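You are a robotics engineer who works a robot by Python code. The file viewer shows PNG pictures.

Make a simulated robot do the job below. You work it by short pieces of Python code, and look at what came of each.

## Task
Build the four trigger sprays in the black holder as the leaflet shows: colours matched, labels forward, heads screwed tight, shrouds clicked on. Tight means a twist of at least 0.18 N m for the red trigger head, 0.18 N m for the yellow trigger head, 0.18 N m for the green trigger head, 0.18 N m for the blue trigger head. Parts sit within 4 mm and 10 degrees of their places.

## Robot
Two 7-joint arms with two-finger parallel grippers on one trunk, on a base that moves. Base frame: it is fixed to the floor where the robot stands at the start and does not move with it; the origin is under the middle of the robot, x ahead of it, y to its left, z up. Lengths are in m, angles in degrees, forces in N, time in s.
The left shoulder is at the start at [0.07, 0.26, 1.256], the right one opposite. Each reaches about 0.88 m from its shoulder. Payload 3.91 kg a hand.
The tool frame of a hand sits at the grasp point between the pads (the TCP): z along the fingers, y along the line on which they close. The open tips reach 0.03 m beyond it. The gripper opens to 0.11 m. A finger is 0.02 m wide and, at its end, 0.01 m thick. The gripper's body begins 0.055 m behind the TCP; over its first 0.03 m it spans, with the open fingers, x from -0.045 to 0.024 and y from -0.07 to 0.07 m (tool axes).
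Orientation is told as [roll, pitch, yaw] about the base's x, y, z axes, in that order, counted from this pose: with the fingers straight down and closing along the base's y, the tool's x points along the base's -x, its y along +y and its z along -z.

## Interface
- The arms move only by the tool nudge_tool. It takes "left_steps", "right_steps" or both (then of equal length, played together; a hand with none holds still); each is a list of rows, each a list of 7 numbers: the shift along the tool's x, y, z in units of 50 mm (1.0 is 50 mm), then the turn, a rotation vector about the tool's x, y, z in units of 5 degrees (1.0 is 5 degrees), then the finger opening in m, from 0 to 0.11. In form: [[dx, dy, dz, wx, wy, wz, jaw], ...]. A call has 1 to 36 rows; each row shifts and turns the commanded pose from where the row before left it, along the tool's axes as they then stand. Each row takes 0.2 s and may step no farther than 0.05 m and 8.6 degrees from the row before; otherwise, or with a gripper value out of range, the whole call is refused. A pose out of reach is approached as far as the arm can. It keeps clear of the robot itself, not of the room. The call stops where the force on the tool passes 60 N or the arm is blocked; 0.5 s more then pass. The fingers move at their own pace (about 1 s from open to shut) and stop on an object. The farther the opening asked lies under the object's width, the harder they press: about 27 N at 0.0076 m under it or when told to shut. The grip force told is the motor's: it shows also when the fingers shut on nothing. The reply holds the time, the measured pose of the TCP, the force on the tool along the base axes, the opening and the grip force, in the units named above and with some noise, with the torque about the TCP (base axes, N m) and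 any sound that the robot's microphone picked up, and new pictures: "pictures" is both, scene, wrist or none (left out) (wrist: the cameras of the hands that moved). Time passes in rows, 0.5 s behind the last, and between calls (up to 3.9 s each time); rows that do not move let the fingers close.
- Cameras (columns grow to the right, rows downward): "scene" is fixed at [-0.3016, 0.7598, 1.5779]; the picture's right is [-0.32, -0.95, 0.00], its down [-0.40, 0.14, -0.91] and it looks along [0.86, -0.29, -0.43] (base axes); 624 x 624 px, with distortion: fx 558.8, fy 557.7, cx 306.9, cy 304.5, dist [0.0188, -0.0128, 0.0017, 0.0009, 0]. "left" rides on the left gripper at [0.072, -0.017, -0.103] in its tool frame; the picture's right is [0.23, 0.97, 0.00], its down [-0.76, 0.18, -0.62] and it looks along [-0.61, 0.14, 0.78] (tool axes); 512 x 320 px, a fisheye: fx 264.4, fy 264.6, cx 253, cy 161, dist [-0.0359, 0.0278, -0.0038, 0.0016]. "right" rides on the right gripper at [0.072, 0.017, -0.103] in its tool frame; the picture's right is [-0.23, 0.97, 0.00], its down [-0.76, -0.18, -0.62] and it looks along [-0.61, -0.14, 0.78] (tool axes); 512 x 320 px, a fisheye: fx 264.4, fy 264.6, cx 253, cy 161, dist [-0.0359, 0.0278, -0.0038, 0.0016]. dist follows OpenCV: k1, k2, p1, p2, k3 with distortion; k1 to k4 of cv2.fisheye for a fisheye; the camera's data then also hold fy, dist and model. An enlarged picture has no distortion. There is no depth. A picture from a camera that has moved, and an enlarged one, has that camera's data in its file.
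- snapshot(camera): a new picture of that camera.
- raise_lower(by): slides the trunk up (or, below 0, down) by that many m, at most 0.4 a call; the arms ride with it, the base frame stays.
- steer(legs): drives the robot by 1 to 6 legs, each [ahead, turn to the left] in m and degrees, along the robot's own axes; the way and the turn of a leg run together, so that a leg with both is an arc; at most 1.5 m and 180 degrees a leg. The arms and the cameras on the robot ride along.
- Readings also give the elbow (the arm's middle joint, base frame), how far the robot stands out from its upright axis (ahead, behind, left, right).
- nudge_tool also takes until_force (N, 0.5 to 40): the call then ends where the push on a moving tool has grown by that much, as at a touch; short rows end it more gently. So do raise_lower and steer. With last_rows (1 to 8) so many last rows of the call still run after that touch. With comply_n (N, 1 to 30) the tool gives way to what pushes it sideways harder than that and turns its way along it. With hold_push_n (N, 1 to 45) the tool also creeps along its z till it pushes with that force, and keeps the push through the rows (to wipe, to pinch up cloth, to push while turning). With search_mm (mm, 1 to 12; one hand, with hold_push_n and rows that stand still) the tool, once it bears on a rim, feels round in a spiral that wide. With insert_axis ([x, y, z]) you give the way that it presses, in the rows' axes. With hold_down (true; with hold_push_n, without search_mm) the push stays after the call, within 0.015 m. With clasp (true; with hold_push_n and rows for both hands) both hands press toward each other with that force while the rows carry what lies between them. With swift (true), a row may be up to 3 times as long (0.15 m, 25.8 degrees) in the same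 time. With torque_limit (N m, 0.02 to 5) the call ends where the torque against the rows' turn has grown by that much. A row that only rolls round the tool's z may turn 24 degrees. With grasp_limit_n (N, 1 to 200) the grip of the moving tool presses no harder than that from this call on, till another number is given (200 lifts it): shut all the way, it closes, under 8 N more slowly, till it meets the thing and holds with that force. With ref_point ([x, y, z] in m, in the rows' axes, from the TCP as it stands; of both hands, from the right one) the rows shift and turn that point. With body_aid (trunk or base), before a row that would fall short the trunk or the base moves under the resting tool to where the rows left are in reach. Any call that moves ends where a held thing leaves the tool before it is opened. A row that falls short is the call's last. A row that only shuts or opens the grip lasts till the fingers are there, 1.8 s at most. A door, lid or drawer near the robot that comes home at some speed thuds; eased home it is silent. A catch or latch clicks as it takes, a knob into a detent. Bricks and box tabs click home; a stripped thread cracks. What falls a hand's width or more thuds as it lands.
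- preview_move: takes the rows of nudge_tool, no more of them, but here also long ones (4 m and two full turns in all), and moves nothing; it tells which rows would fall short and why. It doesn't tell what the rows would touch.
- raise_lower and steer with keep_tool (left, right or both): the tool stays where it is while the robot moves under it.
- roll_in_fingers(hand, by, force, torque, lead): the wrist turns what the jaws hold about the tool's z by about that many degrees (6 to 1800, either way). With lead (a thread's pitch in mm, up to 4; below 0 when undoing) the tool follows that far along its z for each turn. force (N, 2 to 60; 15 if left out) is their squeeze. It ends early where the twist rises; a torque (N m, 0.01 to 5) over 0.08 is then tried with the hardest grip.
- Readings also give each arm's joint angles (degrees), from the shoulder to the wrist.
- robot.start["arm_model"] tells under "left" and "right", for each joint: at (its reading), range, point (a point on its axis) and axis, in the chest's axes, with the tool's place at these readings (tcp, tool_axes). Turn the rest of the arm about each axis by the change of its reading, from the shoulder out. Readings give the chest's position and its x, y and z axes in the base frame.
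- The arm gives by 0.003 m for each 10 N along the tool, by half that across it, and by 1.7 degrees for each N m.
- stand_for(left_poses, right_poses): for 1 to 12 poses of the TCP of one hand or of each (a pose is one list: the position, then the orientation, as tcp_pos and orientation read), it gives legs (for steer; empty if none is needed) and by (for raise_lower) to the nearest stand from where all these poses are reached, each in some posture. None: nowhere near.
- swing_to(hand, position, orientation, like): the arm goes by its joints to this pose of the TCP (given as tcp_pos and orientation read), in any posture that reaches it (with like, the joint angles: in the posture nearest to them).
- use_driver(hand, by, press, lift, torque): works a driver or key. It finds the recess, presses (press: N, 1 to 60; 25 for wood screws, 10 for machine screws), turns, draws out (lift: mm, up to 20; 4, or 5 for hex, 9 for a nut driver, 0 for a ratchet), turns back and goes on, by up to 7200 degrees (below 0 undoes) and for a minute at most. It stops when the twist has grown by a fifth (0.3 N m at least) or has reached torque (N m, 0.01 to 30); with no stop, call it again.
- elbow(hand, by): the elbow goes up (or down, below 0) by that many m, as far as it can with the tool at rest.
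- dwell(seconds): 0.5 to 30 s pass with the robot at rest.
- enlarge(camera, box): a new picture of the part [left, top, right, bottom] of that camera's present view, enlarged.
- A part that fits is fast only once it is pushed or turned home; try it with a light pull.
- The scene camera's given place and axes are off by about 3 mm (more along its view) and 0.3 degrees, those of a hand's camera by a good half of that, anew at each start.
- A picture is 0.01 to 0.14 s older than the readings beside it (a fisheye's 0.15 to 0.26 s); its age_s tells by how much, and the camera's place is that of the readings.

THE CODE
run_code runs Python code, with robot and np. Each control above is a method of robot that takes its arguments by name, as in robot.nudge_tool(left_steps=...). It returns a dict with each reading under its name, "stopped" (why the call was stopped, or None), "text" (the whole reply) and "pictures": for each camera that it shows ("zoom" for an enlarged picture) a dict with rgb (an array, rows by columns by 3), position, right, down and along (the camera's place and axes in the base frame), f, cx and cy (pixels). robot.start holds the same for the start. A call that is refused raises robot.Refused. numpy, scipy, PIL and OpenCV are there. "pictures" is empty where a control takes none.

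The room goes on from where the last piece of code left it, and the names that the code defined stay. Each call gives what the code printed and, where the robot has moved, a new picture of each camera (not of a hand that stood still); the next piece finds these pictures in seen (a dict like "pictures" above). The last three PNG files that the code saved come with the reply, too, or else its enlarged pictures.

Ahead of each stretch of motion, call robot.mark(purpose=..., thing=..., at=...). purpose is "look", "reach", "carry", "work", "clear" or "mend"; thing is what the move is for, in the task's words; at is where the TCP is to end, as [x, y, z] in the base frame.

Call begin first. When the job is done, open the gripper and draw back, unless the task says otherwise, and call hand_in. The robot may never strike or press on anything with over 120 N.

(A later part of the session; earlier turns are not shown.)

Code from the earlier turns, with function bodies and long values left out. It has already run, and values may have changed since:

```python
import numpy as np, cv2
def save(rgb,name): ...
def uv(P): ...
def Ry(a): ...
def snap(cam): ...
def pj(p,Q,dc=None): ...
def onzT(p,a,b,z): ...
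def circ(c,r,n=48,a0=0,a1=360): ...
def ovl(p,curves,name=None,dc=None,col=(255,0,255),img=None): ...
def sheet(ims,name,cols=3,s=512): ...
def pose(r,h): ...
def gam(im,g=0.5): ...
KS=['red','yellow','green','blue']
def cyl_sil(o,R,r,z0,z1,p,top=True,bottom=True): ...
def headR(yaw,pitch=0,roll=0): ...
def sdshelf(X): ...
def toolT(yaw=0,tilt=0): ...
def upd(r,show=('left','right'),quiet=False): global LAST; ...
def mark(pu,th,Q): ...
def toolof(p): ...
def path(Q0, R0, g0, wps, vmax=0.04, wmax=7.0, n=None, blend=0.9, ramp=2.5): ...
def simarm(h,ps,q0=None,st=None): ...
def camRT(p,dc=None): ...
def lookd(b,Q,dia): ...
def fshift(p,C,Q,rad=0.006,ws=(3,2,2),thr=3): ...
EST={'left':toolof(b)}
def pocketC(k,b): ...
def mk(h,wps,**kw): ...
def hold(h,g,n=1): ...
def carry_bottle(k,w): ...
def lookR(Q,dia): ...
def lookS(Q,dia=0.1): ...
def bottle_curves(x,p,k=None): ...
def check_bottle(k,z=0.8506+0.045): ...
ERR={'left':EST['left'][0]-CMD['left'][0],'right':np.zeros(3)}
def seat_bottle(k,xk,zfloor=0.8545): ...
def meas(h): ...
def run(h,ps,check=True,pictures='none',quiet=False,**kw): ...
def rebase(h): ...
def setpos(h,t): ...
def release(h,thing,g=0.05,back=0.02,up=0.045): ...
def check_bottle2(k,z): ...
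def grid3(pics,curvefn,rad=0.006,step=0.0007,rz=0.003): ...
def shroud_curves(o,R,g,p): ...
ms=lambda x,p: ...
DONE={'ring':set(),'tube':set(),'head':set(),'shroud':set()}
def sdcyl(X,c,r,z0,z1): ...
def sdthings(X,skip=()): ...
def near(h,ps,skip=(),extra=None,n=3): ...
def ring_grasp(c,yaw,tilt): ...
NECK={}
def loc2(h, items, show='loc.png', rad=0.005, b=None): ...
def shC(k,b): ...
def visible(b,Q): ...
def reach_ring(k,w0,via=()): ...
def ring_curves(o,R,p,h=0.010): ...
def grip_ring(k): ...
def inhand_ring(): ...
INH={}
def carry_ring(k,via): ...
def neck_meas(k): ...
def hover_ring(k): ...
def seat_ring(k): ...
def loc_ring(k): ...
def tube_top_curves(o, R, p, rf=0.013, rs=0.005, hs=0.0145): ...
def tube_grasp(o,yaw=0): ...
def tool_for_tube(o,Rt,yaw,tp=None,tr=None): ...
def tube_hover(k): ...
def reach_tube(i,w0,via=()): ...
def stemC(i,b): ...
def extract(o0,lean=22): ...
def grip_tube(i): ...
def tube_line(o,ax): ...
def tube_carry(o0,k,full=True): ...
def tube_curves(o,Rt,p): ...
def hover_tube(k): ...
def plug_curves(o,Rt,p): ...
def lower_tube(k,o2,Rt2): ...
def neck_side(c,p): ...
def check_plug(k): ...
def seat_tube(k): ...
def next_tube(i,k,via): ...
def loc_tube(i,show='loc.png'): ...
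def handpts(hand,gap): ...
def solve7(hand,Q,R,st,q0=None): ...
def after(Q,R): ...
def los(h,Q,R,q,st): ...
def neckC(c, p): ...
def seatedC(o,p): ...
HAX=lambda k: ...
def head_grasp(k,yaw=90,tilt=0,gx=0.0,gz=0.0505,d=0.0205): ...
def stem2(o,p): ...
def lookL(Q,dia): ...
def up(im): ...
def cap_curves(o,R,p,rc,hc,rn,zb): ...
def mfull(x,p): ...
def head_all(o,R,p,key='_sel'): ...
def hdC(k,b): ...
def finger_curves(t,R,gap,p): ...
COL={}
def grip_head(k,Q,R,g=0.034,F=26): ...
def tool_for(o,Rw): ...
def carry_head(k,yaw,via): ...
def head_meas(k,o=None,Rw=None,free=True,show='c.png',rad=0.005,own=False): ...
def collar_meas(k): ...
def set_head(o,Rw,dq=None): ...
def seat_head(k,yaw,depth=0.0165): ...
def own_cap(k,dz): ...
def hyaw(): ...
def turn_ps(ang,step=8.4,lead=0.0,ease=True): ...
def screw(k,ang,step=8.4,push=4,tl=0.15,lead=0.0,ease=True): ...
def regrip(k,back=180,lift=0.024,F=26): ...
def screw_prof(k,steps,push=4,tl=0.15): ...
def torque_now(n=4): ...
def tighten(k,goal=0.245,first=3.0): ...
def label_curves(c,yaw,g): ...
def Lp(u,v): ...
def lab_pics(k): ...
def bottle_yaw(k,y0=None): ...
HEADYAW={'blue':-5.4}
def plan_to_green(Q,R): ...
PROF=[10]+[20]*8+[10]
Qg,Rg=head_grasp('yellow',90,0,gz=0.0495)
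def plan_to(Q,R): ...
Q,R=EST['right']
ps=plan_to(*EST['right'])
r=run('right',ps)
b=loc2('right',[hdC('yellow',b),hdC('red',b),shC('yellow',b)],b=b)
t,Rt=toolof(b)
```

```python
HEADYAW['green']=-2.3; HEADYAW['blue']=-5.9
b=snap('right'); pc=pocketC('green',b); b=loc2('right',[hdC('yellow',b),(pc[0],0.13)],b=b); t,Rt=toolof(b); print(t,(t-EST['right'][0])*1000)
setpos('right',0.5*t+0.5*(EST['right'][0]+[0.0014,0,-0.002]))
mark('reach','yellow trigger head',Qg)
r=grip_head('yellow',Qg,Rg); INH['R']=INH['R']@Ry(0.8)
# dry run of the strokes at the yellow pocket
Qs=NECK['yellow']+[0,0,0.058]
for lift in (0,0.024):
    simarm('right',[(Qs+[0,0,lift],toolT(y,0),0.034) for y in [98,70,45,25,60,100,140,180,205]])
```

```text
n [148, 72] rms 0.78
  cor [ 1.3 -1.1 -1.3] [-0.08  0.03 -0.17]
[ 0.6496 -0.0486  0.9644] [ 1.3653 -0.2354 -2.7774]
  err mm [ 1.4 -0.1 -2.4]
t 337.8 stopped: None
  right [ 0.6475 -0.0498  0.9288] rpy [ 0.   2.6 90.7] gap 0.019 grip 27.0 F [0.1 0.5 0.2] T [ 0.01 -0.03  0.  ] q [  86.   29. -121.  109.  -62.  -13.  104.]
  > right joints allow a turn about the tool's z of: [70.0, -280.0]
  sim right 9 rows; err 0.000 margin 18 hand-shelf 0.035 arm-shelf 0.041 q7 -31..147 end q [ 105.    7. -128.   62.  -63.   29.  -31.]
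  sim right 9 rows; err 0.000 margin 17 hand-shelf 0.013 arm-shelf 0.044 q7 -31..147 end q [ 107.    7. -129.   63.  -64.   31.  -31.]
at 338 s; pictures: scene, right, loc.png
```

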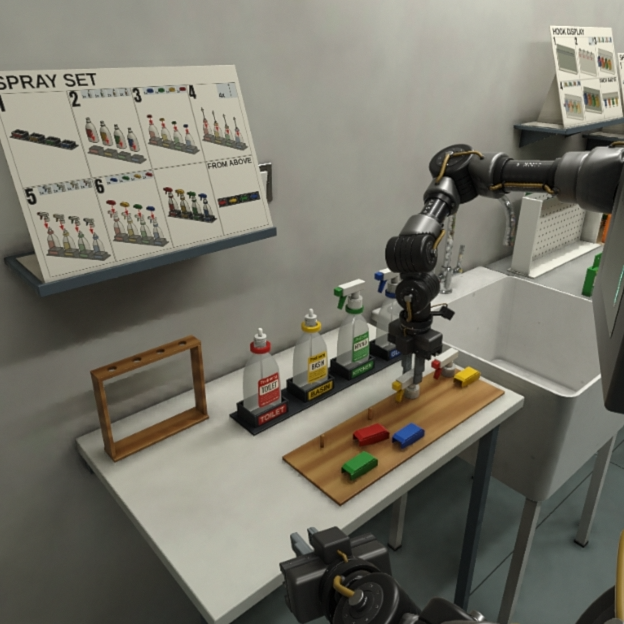

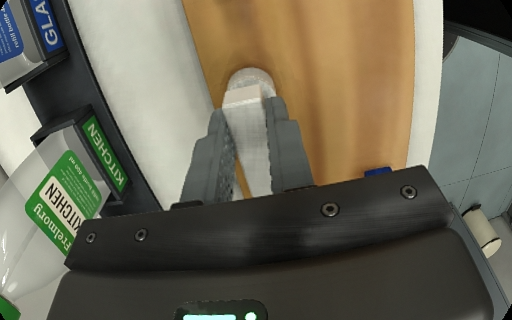

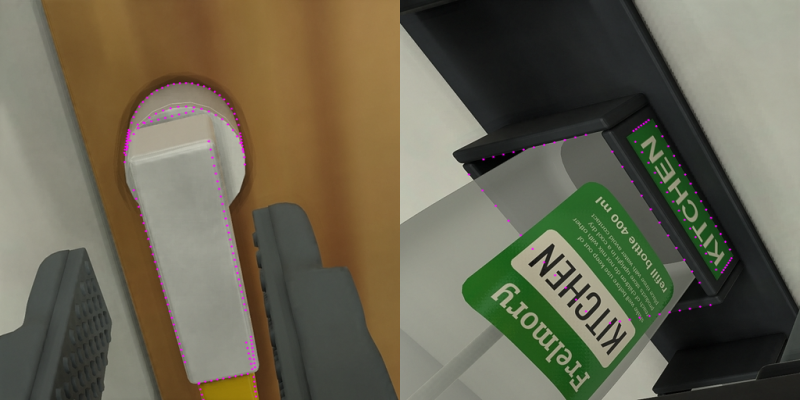

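```python
for y in [10,15,20,25,30,40,60,90,150,180,190,195,200,205,210]:
    F_,Hn=handpts('right',0.034); X=np.vstack([F_,Hn])@toolT(y,0).T+Qs+[0,0,0.024]; print(y,round(sdshelf(X).min()*1000),end='; ')
print()
r=carry_head('yellow',5,[(np.array([0.67,-0.01,1.03]),2),(np.array([0.765,0.085,1.085]),5)])
o,Rw=head_meas('yellow',own=True)
```

```text
10 11; 15 11; 20 13; 25 18; 30 23; 40 33; 60 31; 90 34; 150 11; 180 13; 190 11; 195 11; 200 13; 205 18; 210 23; 
  sim right 15 rows; err 0.000 margin 19 hand-shelf 0.034 arm-shelf 0.046 q7 78..111 end q [ 106.    8. -127.   63.  -65.   30.   78.]
[('bottle yellow', 7.3), ('bottle green', 48.8), ('head red', 57.8)]
t 341.2 stopped: None
  right [0.8135 0.1004 1.1191] rpy [-0.4 -1.1 95.3] gap 0.019 grip 26.9 F [-0.3  0.6 -0.2] T [-0.03  0.    0.01] q [ 104.   10. -120.   62.  -71.   25.   75.]
  > right joints allow a turn about the tool's z of: [100.0, -260.0]
n [156, 164] rms 0.7
  cap-neck mm [0.6 1.1 9. ] axis lean deg [ 0.29 -0.16] yaw 5.5
at 341 s; pictures: scene, right, c.png
```

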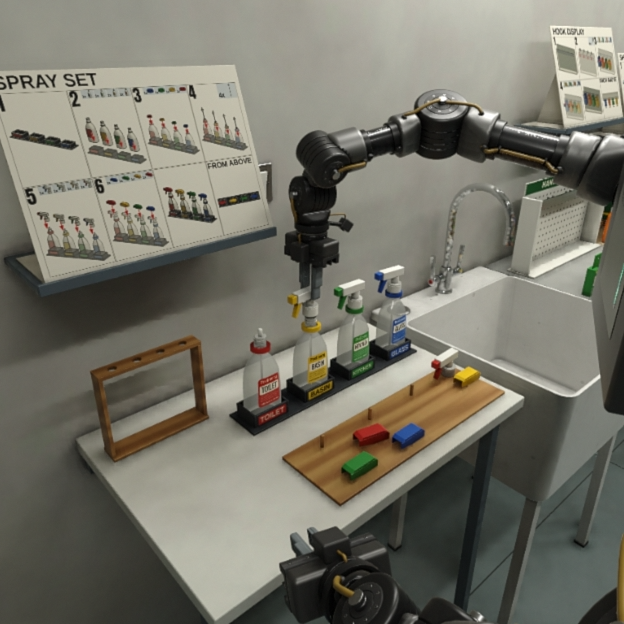

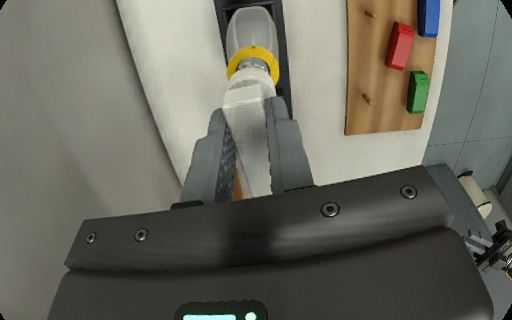

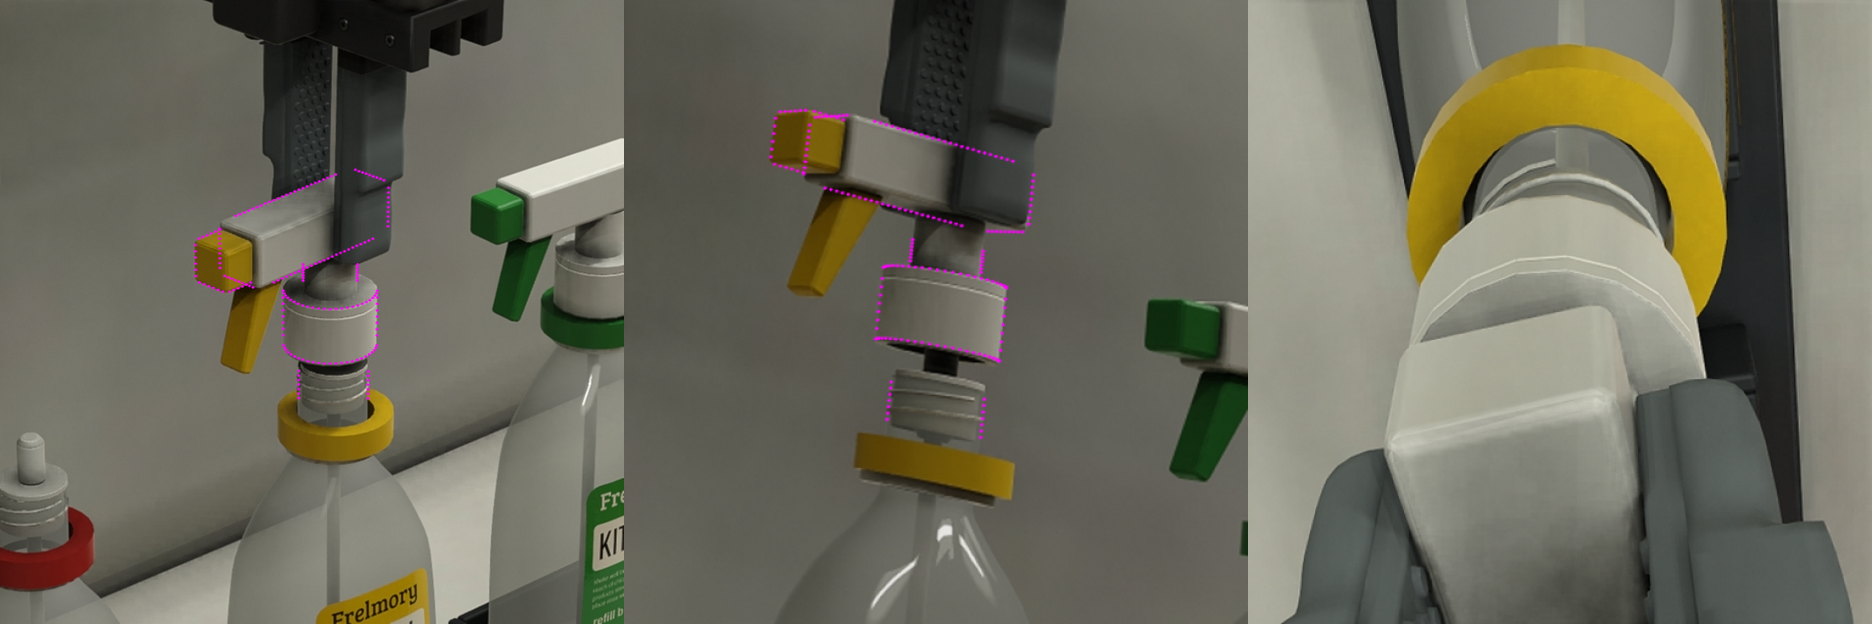

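```python
set_head(o,Rw)
def own_cap2(k,dz,wid=75):
    br=snap('right'); Q,R=EST['right']; t,_=toolof(br); br['cor']=np.r_[Q-t,0,0,0]
    pc=lookd(br,NECK[k],0.06); pc['cor']=br['cor']; cam=camRT(pc)[0]; az=np.degrees(np.arctan2(*(cam-NECK[k])[1::-1]))
    Cc=[circ(COL[k],0.021,50,az-wid-15,az+wid+15),circ(COL[k]-[0,0,0.01],0.021,30,az-55,az+55)]
    c1,C1=fshift(pc,Cc,COL[k],0.005,thr=1.5)
    o0=Q+R@INH['p']; Ck=[circ(o0+[0,0,0.0213],0.0167,30,az-wid,az+wid),circ(o0,0.0167,30,az-60,az+60)]
    c2,C2=fshift(pc,Ck,o0,0.003,thr=1.5)
    sh=c1-COL[k]
    im=ovl(pc,C1+C2); im=ovl(pc,[circ(NECK[k]+sh-[0,0,0.0185],0.0125,40,az-70,az+70)],'own.png',col=(0,255,255),img=im)
    oc=onzT(pc,*pj(pc,c2)[0],o0[2]); cc=onzT(pc,*pj(pc,c1)[0],COL[k][2]+o0[2]-(NECK[k][2]+dz))
    d=oc-cc+COL[k]-NECK[k]; print('cap-neck by own camera',(d*1000).round(1),'collar-neck',((COL[k]-NECK[k])*1000).round(1)); return d
d=own_cap2('yellow',0.009)
```

```text
err mm [ 2.2  0.9 -0.4]
  in hand [-0.1583  0.2368 70.0014]
cap-neck by own camera [2.1 0.2 9. ] collar-neck [  0.6  -1.4 -18.6]
at 341 s; pictures: own.png
```

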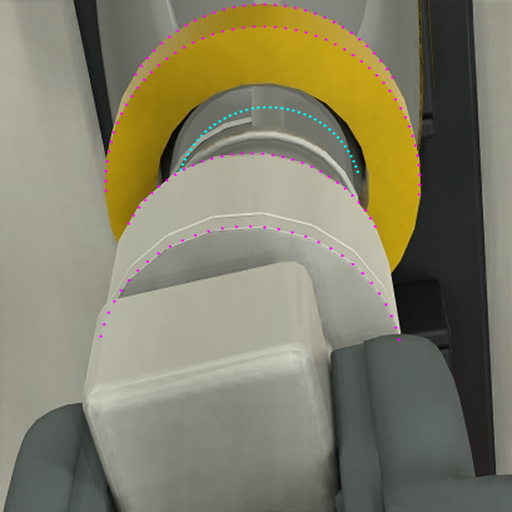

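```python
setpos('right',EST['right'][0]+[0.0010,-0.0005,0])
r=seat_head('yellow',5,depth=0.0135)
o,Rw=head_meas('yellow',own=True)
```

```text
err mm [ 3.2  0.4 -0.4]
t 343.3 stopped: stopped in row 8 (right hand): the force on the tool changed by as much as was asked; the commanded pose now lies on the row's line, as far along as the tool got
  right [0.8113 0.1021 1.112 ] rpy [-0.4 -1.  94.9] gap 0.019 grip 27.3 F [-0.  -0.5  0.1] T [-0.01 -0.02 -0.06] q [ 103.   10. -120.   62.  -70.   24.   76.]
  > right joints allow a turn about the tool's z of: [100.0, -260.0]
  > stopped in row 8 (right hand): the force on the tool changed by as much as was asked; the commanded pose now lies on the row's line, as far along as the tool got
  est [0.8142 0.1014 1.1118] meas [0.8143 0.1017 1.1119]
  cap bottom vs mouth mm [0. 0. 1.]
n [155, 172] rms 0.68
  cap-neck mm [ 0.3 -0.6  0.5] axis lean deg [-0.14 -0.09] yaw 4.8
at 343 s; pictures: scene, right, c.png
```

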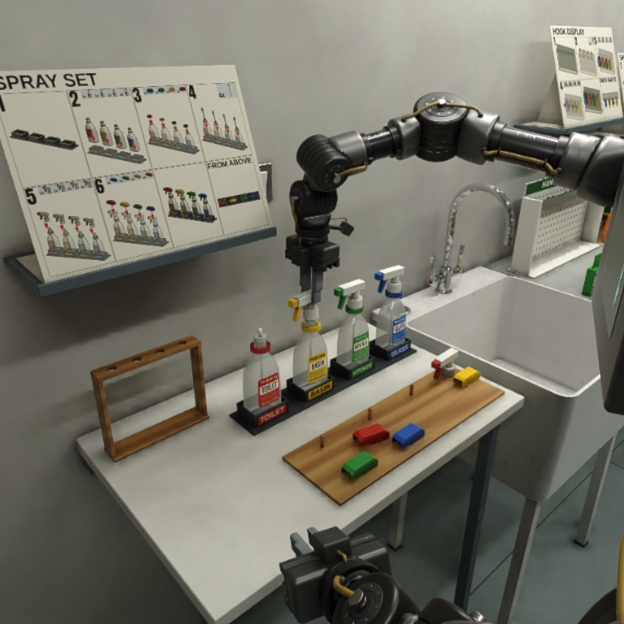

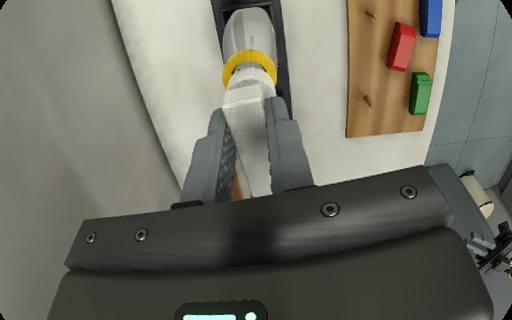

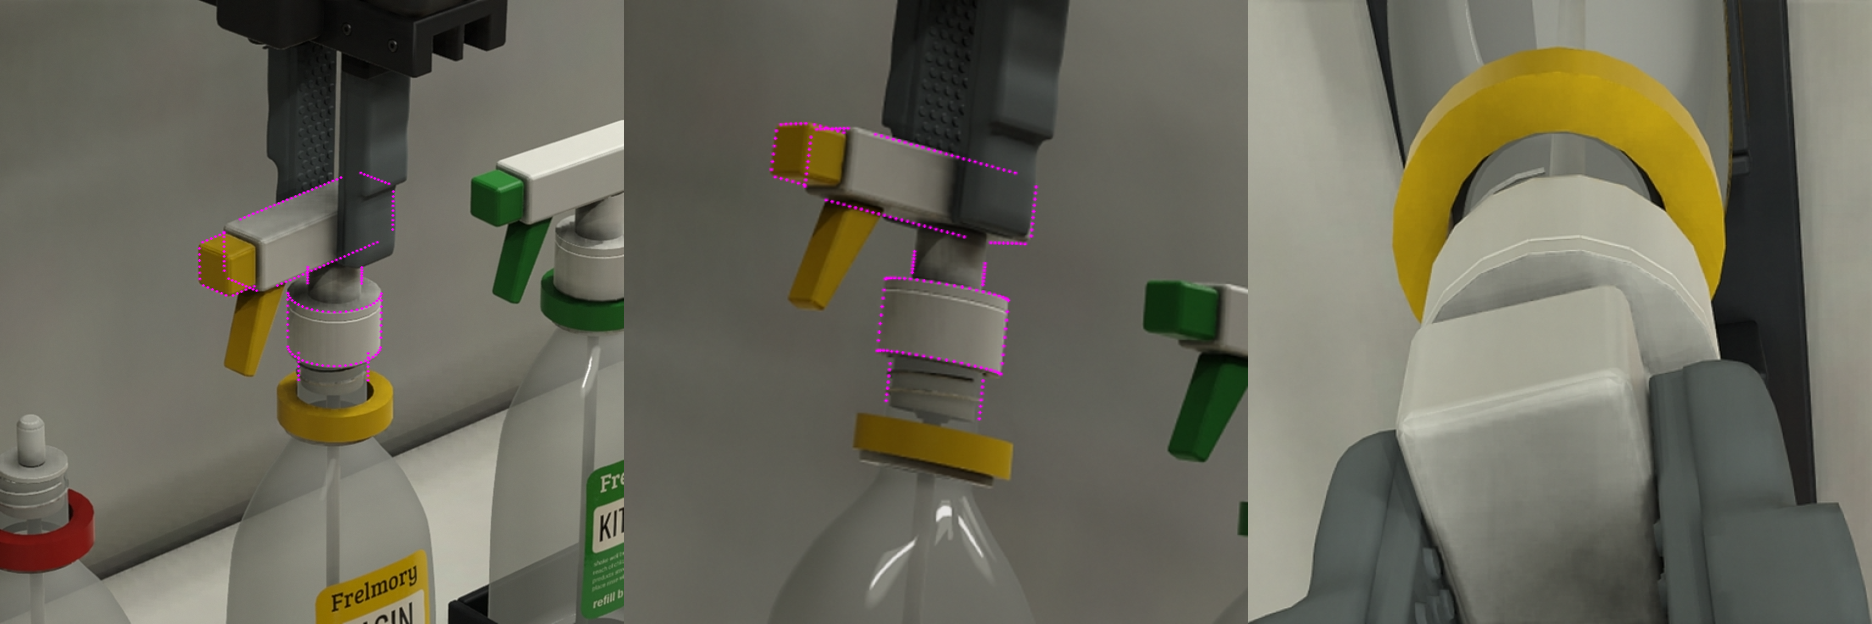

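```python
d=own_cap2('yellow',0.0008)
c=NECK['yellow']; pS=lookS(c,0.05); pL=lookL(c,0.05)
br=snap('right'); Q,R=EST['right']; t,_=toolof(br); br['cor']=np.r_[Q-t,0,0,0]; pc=lookd(br,c+[0,-0.005,0],0.04); pc['cor']=br['cor']
def crop(p,Q,s):
    u,v=pj(p,Q)[0]; M=np.array([[624/s,0,312-u*624/s],[0,624/s,312-v*624/s]]); return cv2.warpAffine(p['rgb'],M,(624,624),flags=cv2.INTER_CUBIC)
sheet([gam(crop(pS,c,180)),gam(up(crop(pL,c,230))),pc['rgb']],'a.png',3,624)
for p in (pS,pL):
    cn,_=fshift(p,neckC(c,p),c,0.002,thr=1.0); cc,_=fshift(p,cyl_sil(c+[0,0,0.001],np.eye(3),0.0167,0.001,0.02,p,top=False,bottom=False),c,0.002,thr=1.0)
    dv=c-camRT(p)[0]; lat=np.array([-dv[1],dv[0],0]); lat/=np.linalg.norm(lat); print('lat',lat,'neck',(cn-c)@lat*1000,'cap',(cc-c)@lat*1000)
```

```text
cap-neck by own camera [-0.6 -0.   0.8] collar-neck [  0.6  -1.4 -18.6]
lat [0.662  0.7495 0.    ] neck -3.811851455696853 cap -0.2326516259867638
lat [0.5884 0.8086 0.    ] neck -1.114088442218178 cap -0.5161009603768463
at 343 s; pictures: own.png, a.png
```

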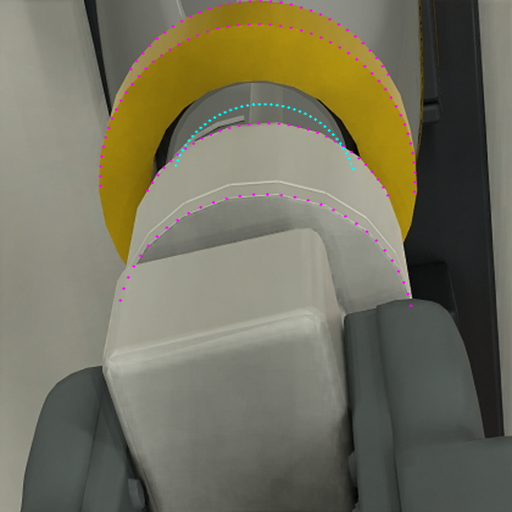

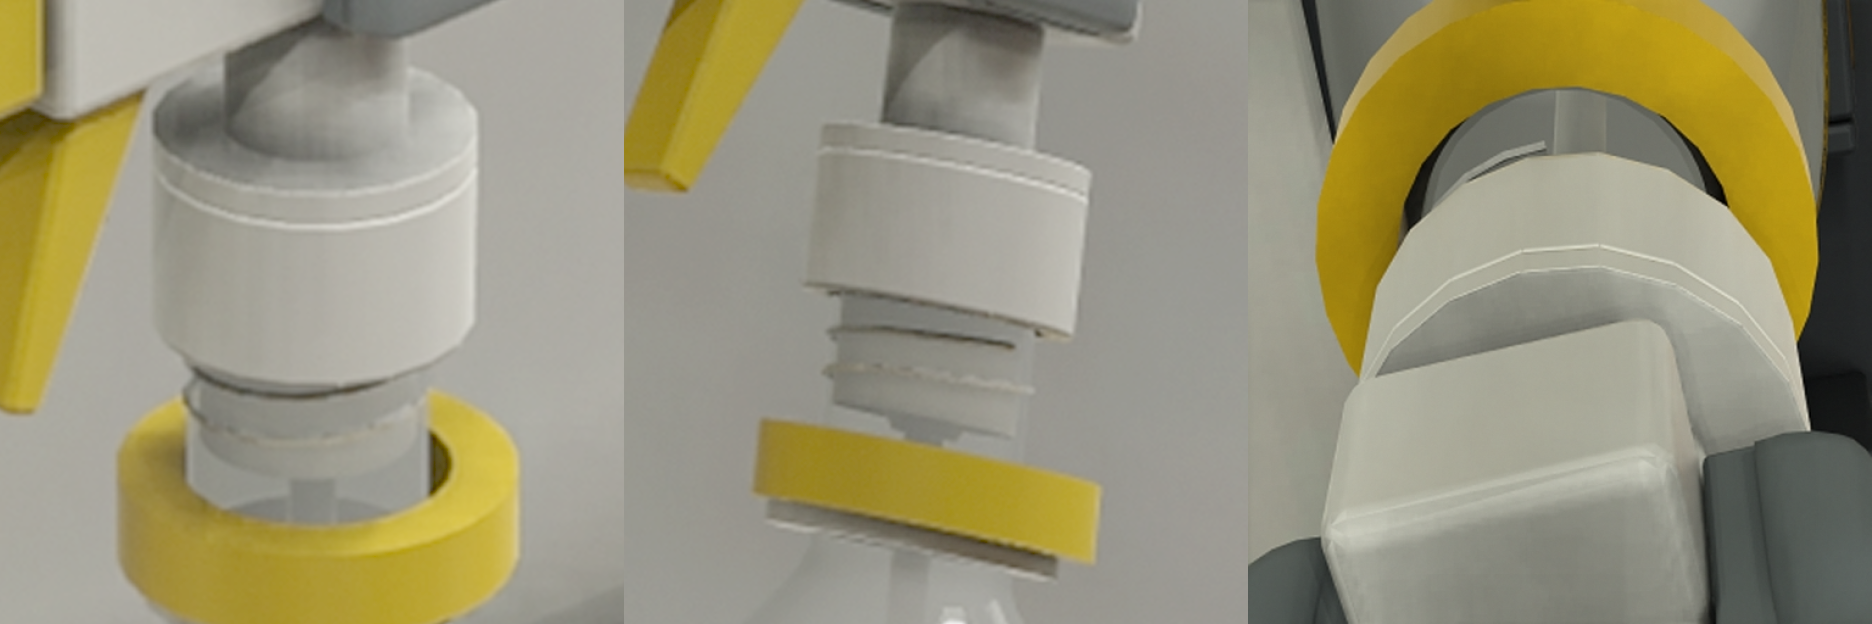

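```python
setpos('right',EST['right'][0]+[-0.0010,-0.0002,0])
def reseat(k,yaw,depth=0.0135,up=0.0008):
    Rw=headR(yaw); c=NECK[k]; Q,R=EST['right']; h=(Q+R@INH['p'])[2]-c[2]
    Q1,R1=tool_for(c+[0,0,h+up],Rw); mark('mend',k+' trigger head',tool_for(c+[0,0,-0.0105],Rw)[0])
    ps=path(Q,R,0.0,[(Q1,R1,0.0)],n=2)+path(Q1,R1,0.0,[(*tool_for(c+[0,0,-depth],Rw),0.0,0.07)],ramp=1.5)
    r=run('right',ps,until_force=3); Q,R=EST['right']; print('  cap bottom vs mouth mm',((Q+R@INH['p']-c)*1000).round(1)); return r
r=reseat('yellow',5)
o,Rw=head_meas('yellow',own=True)
```

```text
err mm [ 2.2  0.2 -0.4]
t 345.6 stopped: stopped in row 9 (right hand): the force on the tool changed by as much as was asked; the commanded pose now lies on the row's line, as far along as the tool got
  right [0.813  0.1    1.1017] rpy [-0.4 -0.9 94.9] gap 0.019 grip 27.0 F [0.5 0.3 1.1] T [-0.08  0.01  0.01] q [ 102.   10. -120.   62.  -70.   23.   75.]
  > right joints allow a turn about the tool's z of: [100.0, -260.0]
  > stopped in row 9 (right hand): the force on the tool changed by as much as was asked; the commanded pose now lies on the row's line, as far along as the tool got
  est [0.8142 0.1014 1.1011] meas [0.8145 0.1012 1.101 ]
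  cap bottom vs mouth mm [ 0.   0.  -9.8]
n [159, 177] rms 0.72
  cap-neck mm [  0.6  -0.8 -10.3] axis lean deg [0.13 0.06] yaw 4.9
at 346 s; pictures: scene, right, c.png
```

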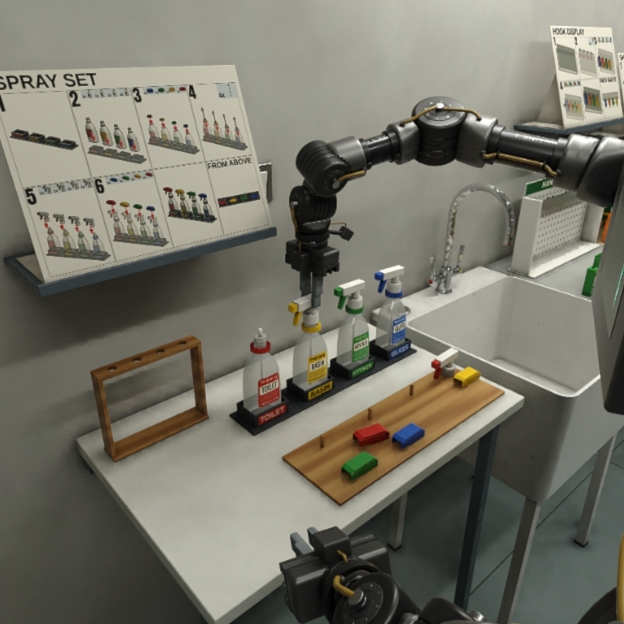

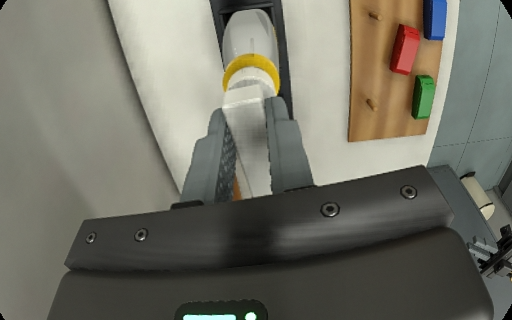

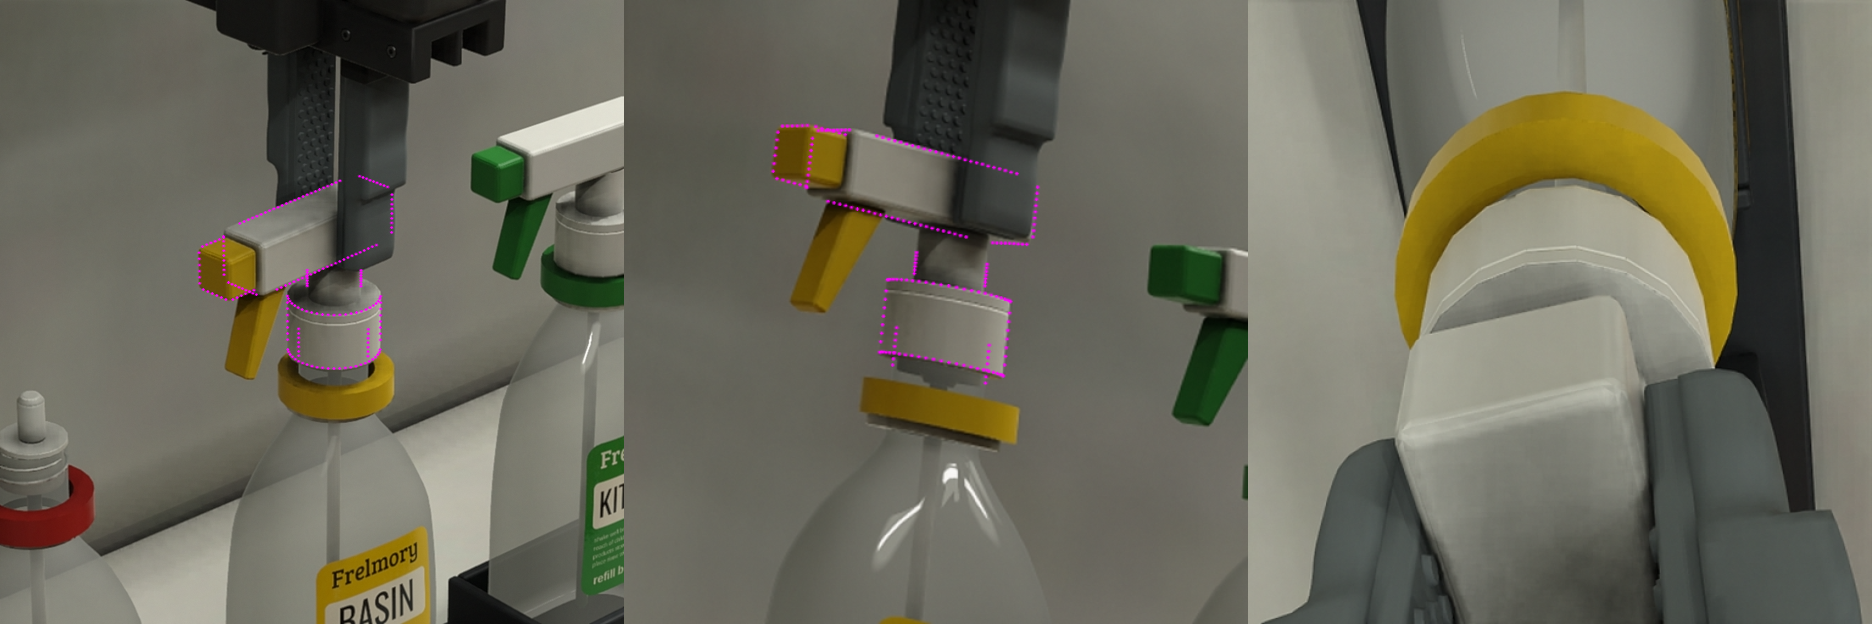

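```python
r=screw('yellow',-70,push=4,tl=0.15)
o,Rw=head_meas('yellow',own=True); bottle_yaw('yellow')
F_,Hn=handpts('right',0.034); A=np.vstack([F_,Hn])
for y in [25,120,135,150,165,180,195,205]:
    X=A@toolT(y,0).T+NECK['yellow']+[0,0,0.059+0.0246]; s=sdshelf(X); i=np.argmin(s); print(y,round(s[i]*1000),A[i],X[i])
```

```text
t 348.1 stopped: None
  right [0.8125 0.1007 1.1005] rpy [-0.4 -1.  24.3] gap 0.019 grip 26.8 F [ 1.  -0.9  3.3] T [-0.11 -0.1   0.03] q [  96.   10. -104.   56.  -82.   11.  138.]
  > right joints allow a turn about the tool's z of: [30.0, -330.0]
  est [0.8148 0.1012 1.1008] meas [0.8148 0.1012 1.1008]
  head yaw by hand 5.0 -> -65.0
n [166, 171] rms 0.75
  cap-neck mm [  1.2  -1.1 -11. ] axis lean deg [-0.16  0.46] yaw -65.7
  bottle yellow yaw -6.0 [0.1 0.1]
25 17 [-0.025  0.07  -0.105] [0.8073 0.1763 1.2295]
120 23 [-0.025 -0.07  -0.105] [0.8623 0.159  1.2295]
135 14 [-0.025 -0.07  -0.105] [0.846  0.1695 1.2295]
150 10 [-0.025 -0.07  -0.105] [0.8276 0.1755 1.2295]
165 11 [-0.015 -0.07  -0.105] [0.8178 0.1738 1.2295]
180 11 [ 0.015 -0.07  -0.105] [0.8292 0.1723 1.2295]
195 9 [ 0.025 -0.07  -0.105] [0.8202 0.1764 1.2295]
205 17 [ 0.025 -0.07  -0.105] [0.8073 0.1763 1.2295]
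at 348 s; pictures: scene, right, c.png
```

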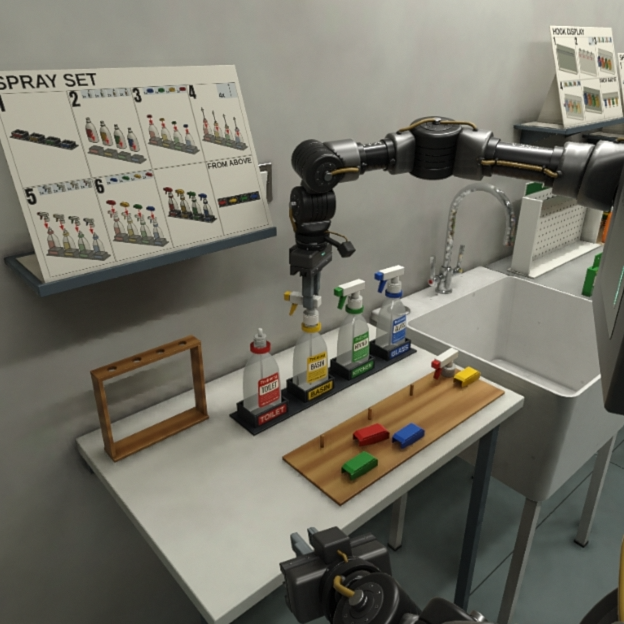

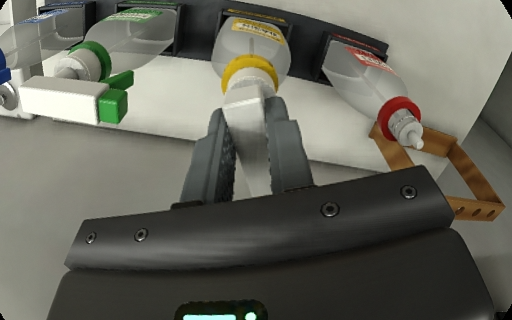

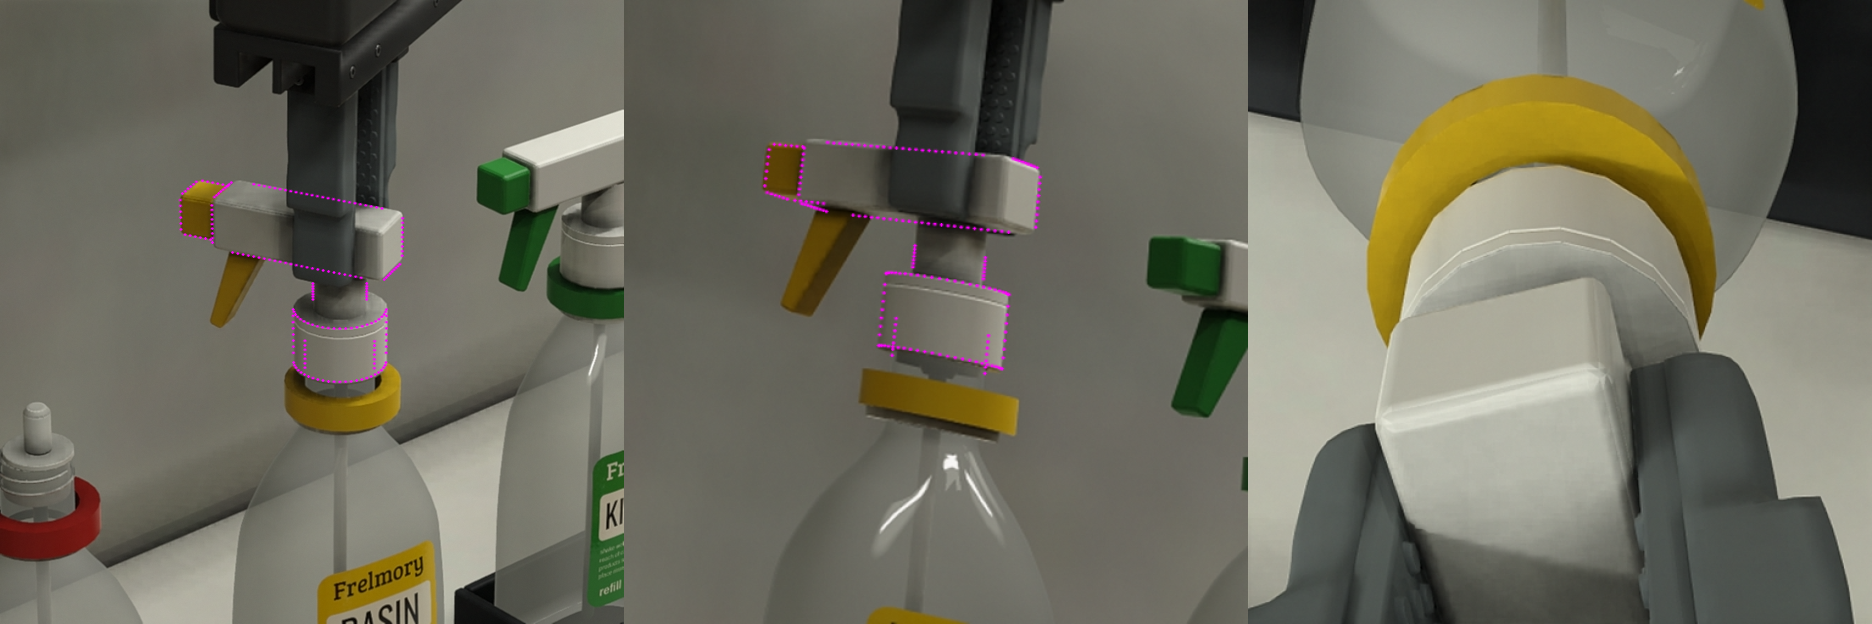

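```python
r=regrip('yellow'); assert not r['stopped']; r=screw_prof('yellow',PROF); assert not r['stopped']
o,Rw=head_meas('yellow',own=True)
```

```text
t 352.7 stopped: None
  right [0.8131 0.1024 1.0994] rpy [  -0.1   -0.1 -155.6] gap 0.0192 grip 26.6 F [ 0.4 -0.8  0.5] T [-0.03  0.05 -0.02] q [ 105.    7. -129.   63.  -63.   30.  -30.]
  > right joints allow a turn about the tool's z of: [210.0, -150.0]
t 355.4 stopped: None
  right [0.8129 0.1006 1.0985] rpy [-0.2 -0.3 24.4] gap 0.0187 grip 27.2 F [ 1.4 -0.4  2.3] T [-0.06 -0.17 -0.01] q [  95.   10. -101.   53.  -85.   10.  136.]
  > right joints allow a turn about the tool's z of: [30.0, -330.0]
  est [0.8152 0.1012 1.0982] meas [0.8152 0.1012 1.0982]
  head yaw by hand -65.0 -> 115.0
n [154, 168] rms 0.75
  cap-neck mm [  1.   -1.1 -12.6] axis lean deg [-0.61 -0.21] yaw 114.9
at 355 s; pictures: scene, c.png
```

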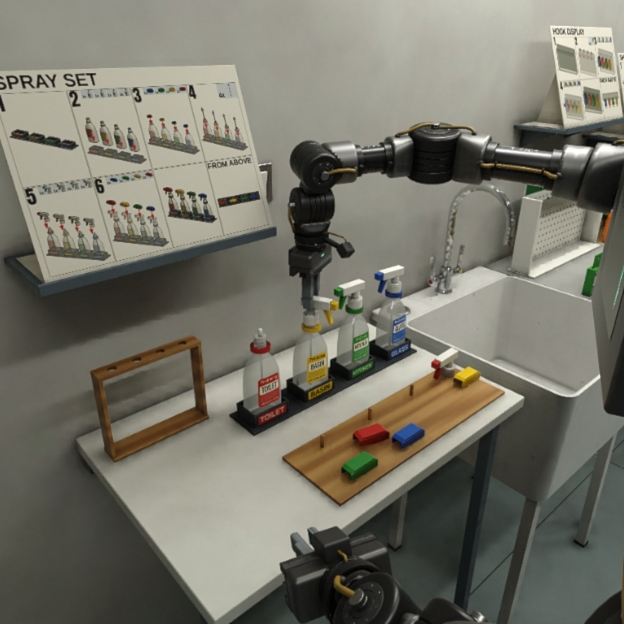

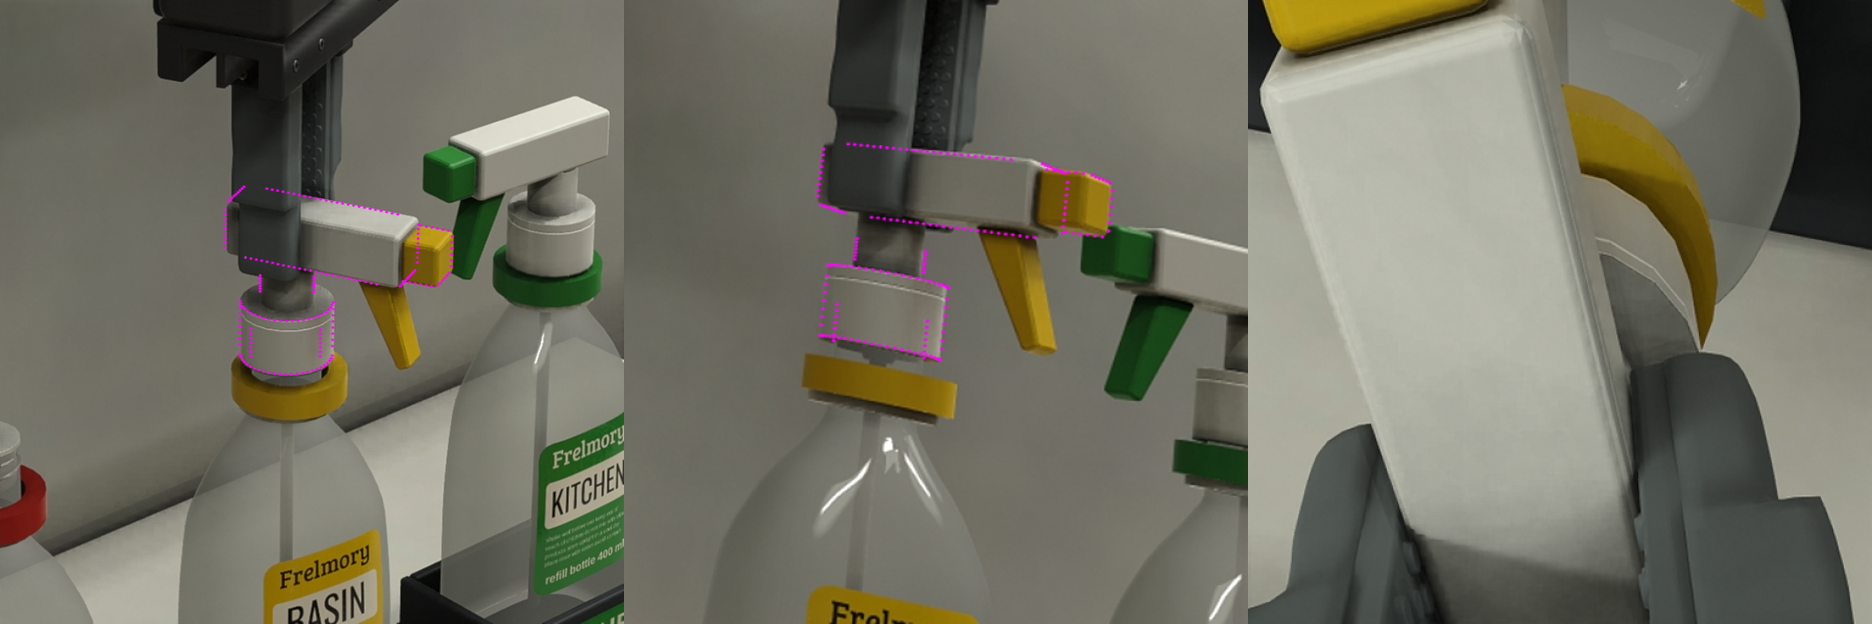

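```python
for i in range(2):
    r=regrip('yellow'); assert not r['stopped']; r=screw_prof('yellow',PROF); assert not r['stopped']
r=regrip('yellow'); assert not r['stopped']
r=screw_prof('yellow',[10,20,20,20,18,12,7,4,2.5,1.5]+[0.8]*12,push=3,tl=0.30)
o,Rw=head_meas('yellow',own=True); bottle_yaw('yellow')
```

```text
t 359.6 stopped: None
  right [0.8121 0.1019 1.0972] rpy [   0.1   -0.2 -155.5] gap 0.0187 grip 26.7 F [ 0.6 -0.3  0.2] T [-0.04  0.04  0.06] q [ 104.    8. -127.   62.  -64.   28.  -31.]
  > right joints allow a turn about the tool's z of: [210.0, -150.0]
t 362.2 stopped: None
  right [0.8132 0.1012 1.0953] rpy [ 0.  -0.3 24.4] gap 0.0187 grip 27.3 F [1.3 0.7 4.1] T [-0.01 -0.19  0.05] q [  94.   10. -100.   52.  -85.    9.  135.]
  > right joints allow a turn about the tool's z of: [30.0, -330.0]
  est [0.816  0.1016 1.0948] meas [0.816  0.1016 1.0948]
  head yaw by hand 115.0 -> -65.0
t 366.3 stopped: None
  right [0.8114 0.1018 1.094 ] rpy [   0.1    0.  -155.5] gap 0.0191 grip 27.3 F [ 0.1 -0.4 -0.5] T [ 0.02 -0.03 -0.01] q [ 104.    7. -128.   63.  -63.   29.  -30.]
  > right joints allow a turn about the tool's z of: [210.0, -150.0]
t 368.8 stopped: None
  right [0.8127 0.1021 1.0931] rpy [ 0.  -0.4 24.2] gap 0.0189 grip 26.7 F [ 1.2 -1.2  3.5] T [-0.14 -0.12  0.01] q [ 93.  10. -99.  53. -85.   8. 135.]
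  > right joints allow a turn about the tool's z of: [30.0, -330.0]
  est [0.8146 0.1024 1.0924] meas [0.8146 0.1024 1.0924]
  head yaw by hand -65.0 -> 115.0
t 372.8 stopped: None
  right [0.8055 0.1002 1.1169] rpy [  -0.4    0.2 -155.4] gap 0.0001 grip 19.9 F [-5.8 -6.2 49.4] T [-0.23  0.53 -0.12] q [ 106.    7. -129.   63.  -63.   31.  -30.]
  > right joints allow a turn about the tool's z of: [210.0, -150.0]
t 377.5 stopped: None
  right [0.8116 0.1009 1.1204] rpy [-0.1 -0.4 80.1] gap 0.0001 grip 20.4 F [-0.1  0.2  2.4] T [0.04 0.01 0.02] q [  97.   10. -102.   55.  -85.   12.   81.]
  > right joints allow a turn about the tool's z of: [90.0, -280.0]
  est [0.8132 0.1016 1.1196] meas [0.8132 0.1016 1.1196]
  head yaw by hand 115.0 -> -9.4
n [36, 43] rms 0.67
  cap-neck mm [1.5 1.5 7.6] axis lean deg [-0.1  -0.09] yaw -11.2
  bottle yellow yaw 12.1 [-0.1  0.7]
at 377 s; pictures: scene, right, c.png
```

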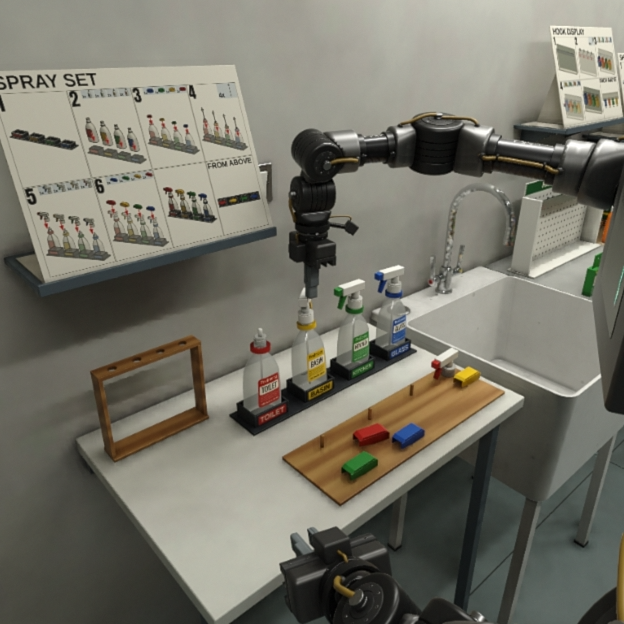

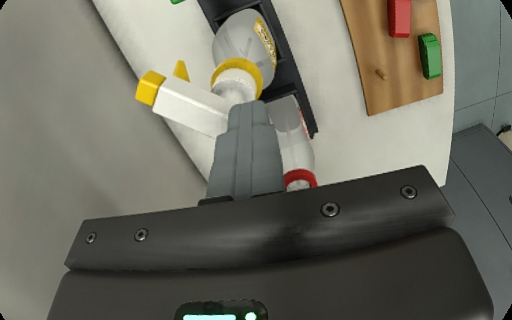

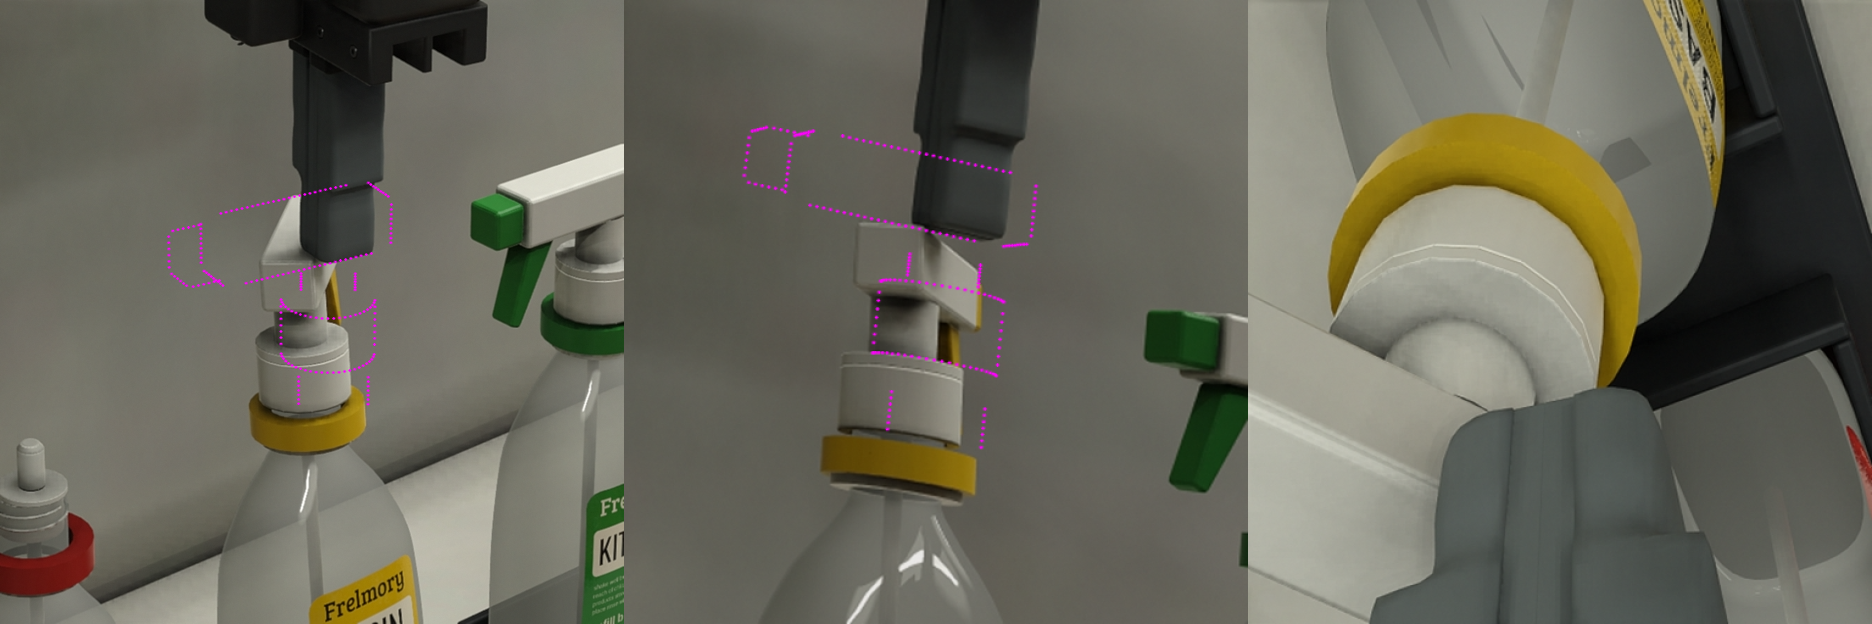

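```python
Q,R=EST['right']; mark('mend','yellow trigger head',Q+[0,0,0.010])
ps=[(Q+[0,0,0.001],R,0.0),(Q+[0,0,0.0025],R,0.0),(Q+[0,0,0.005],R,0.0),(Q+[0,0,0.008],R,0.02),(Q+[0,0,0.010],R,0.04)]
r=run('right',ps)
c=NECK['yellow']
sheet([lookS(c+[0,0,0.02],0.1)['rgb'],up(lookL(c+[0,0,0.02],0.11)['rgb']),lookS(c-[0,0,0.08],0.3)['rgb'],up(lookL(c-[0,0,0.08],0.3)['rgb'])],'a.png',2,624)
for k in KS: bottle_yaw(k)
```

```text
t 378.9 stopped: None
  right [0.8115 0.1013 1.1279] rpy [-0.1 -0.3 80. ] gap 0.0401 grip 0.1 F [-0.1  0.6  0.3] T [-0.01  0.   -0.01] q [ 101.   10. -111.   58.  -79.   20.   84.]
  > right joints allow a turn about the tool's z of: [90.0, -280.0]
  bottle red yaw 0.5 [-0.3  0.8]
  bottle yellow yaw 1.6 [0.2 0.1]
  bottle green yaw 0.4 [ 0.3 -0.1]
  bottle blue yaw 2.9 [ 0.1 -0.5]
at 380 s; pictures: scene, right, a.png
```

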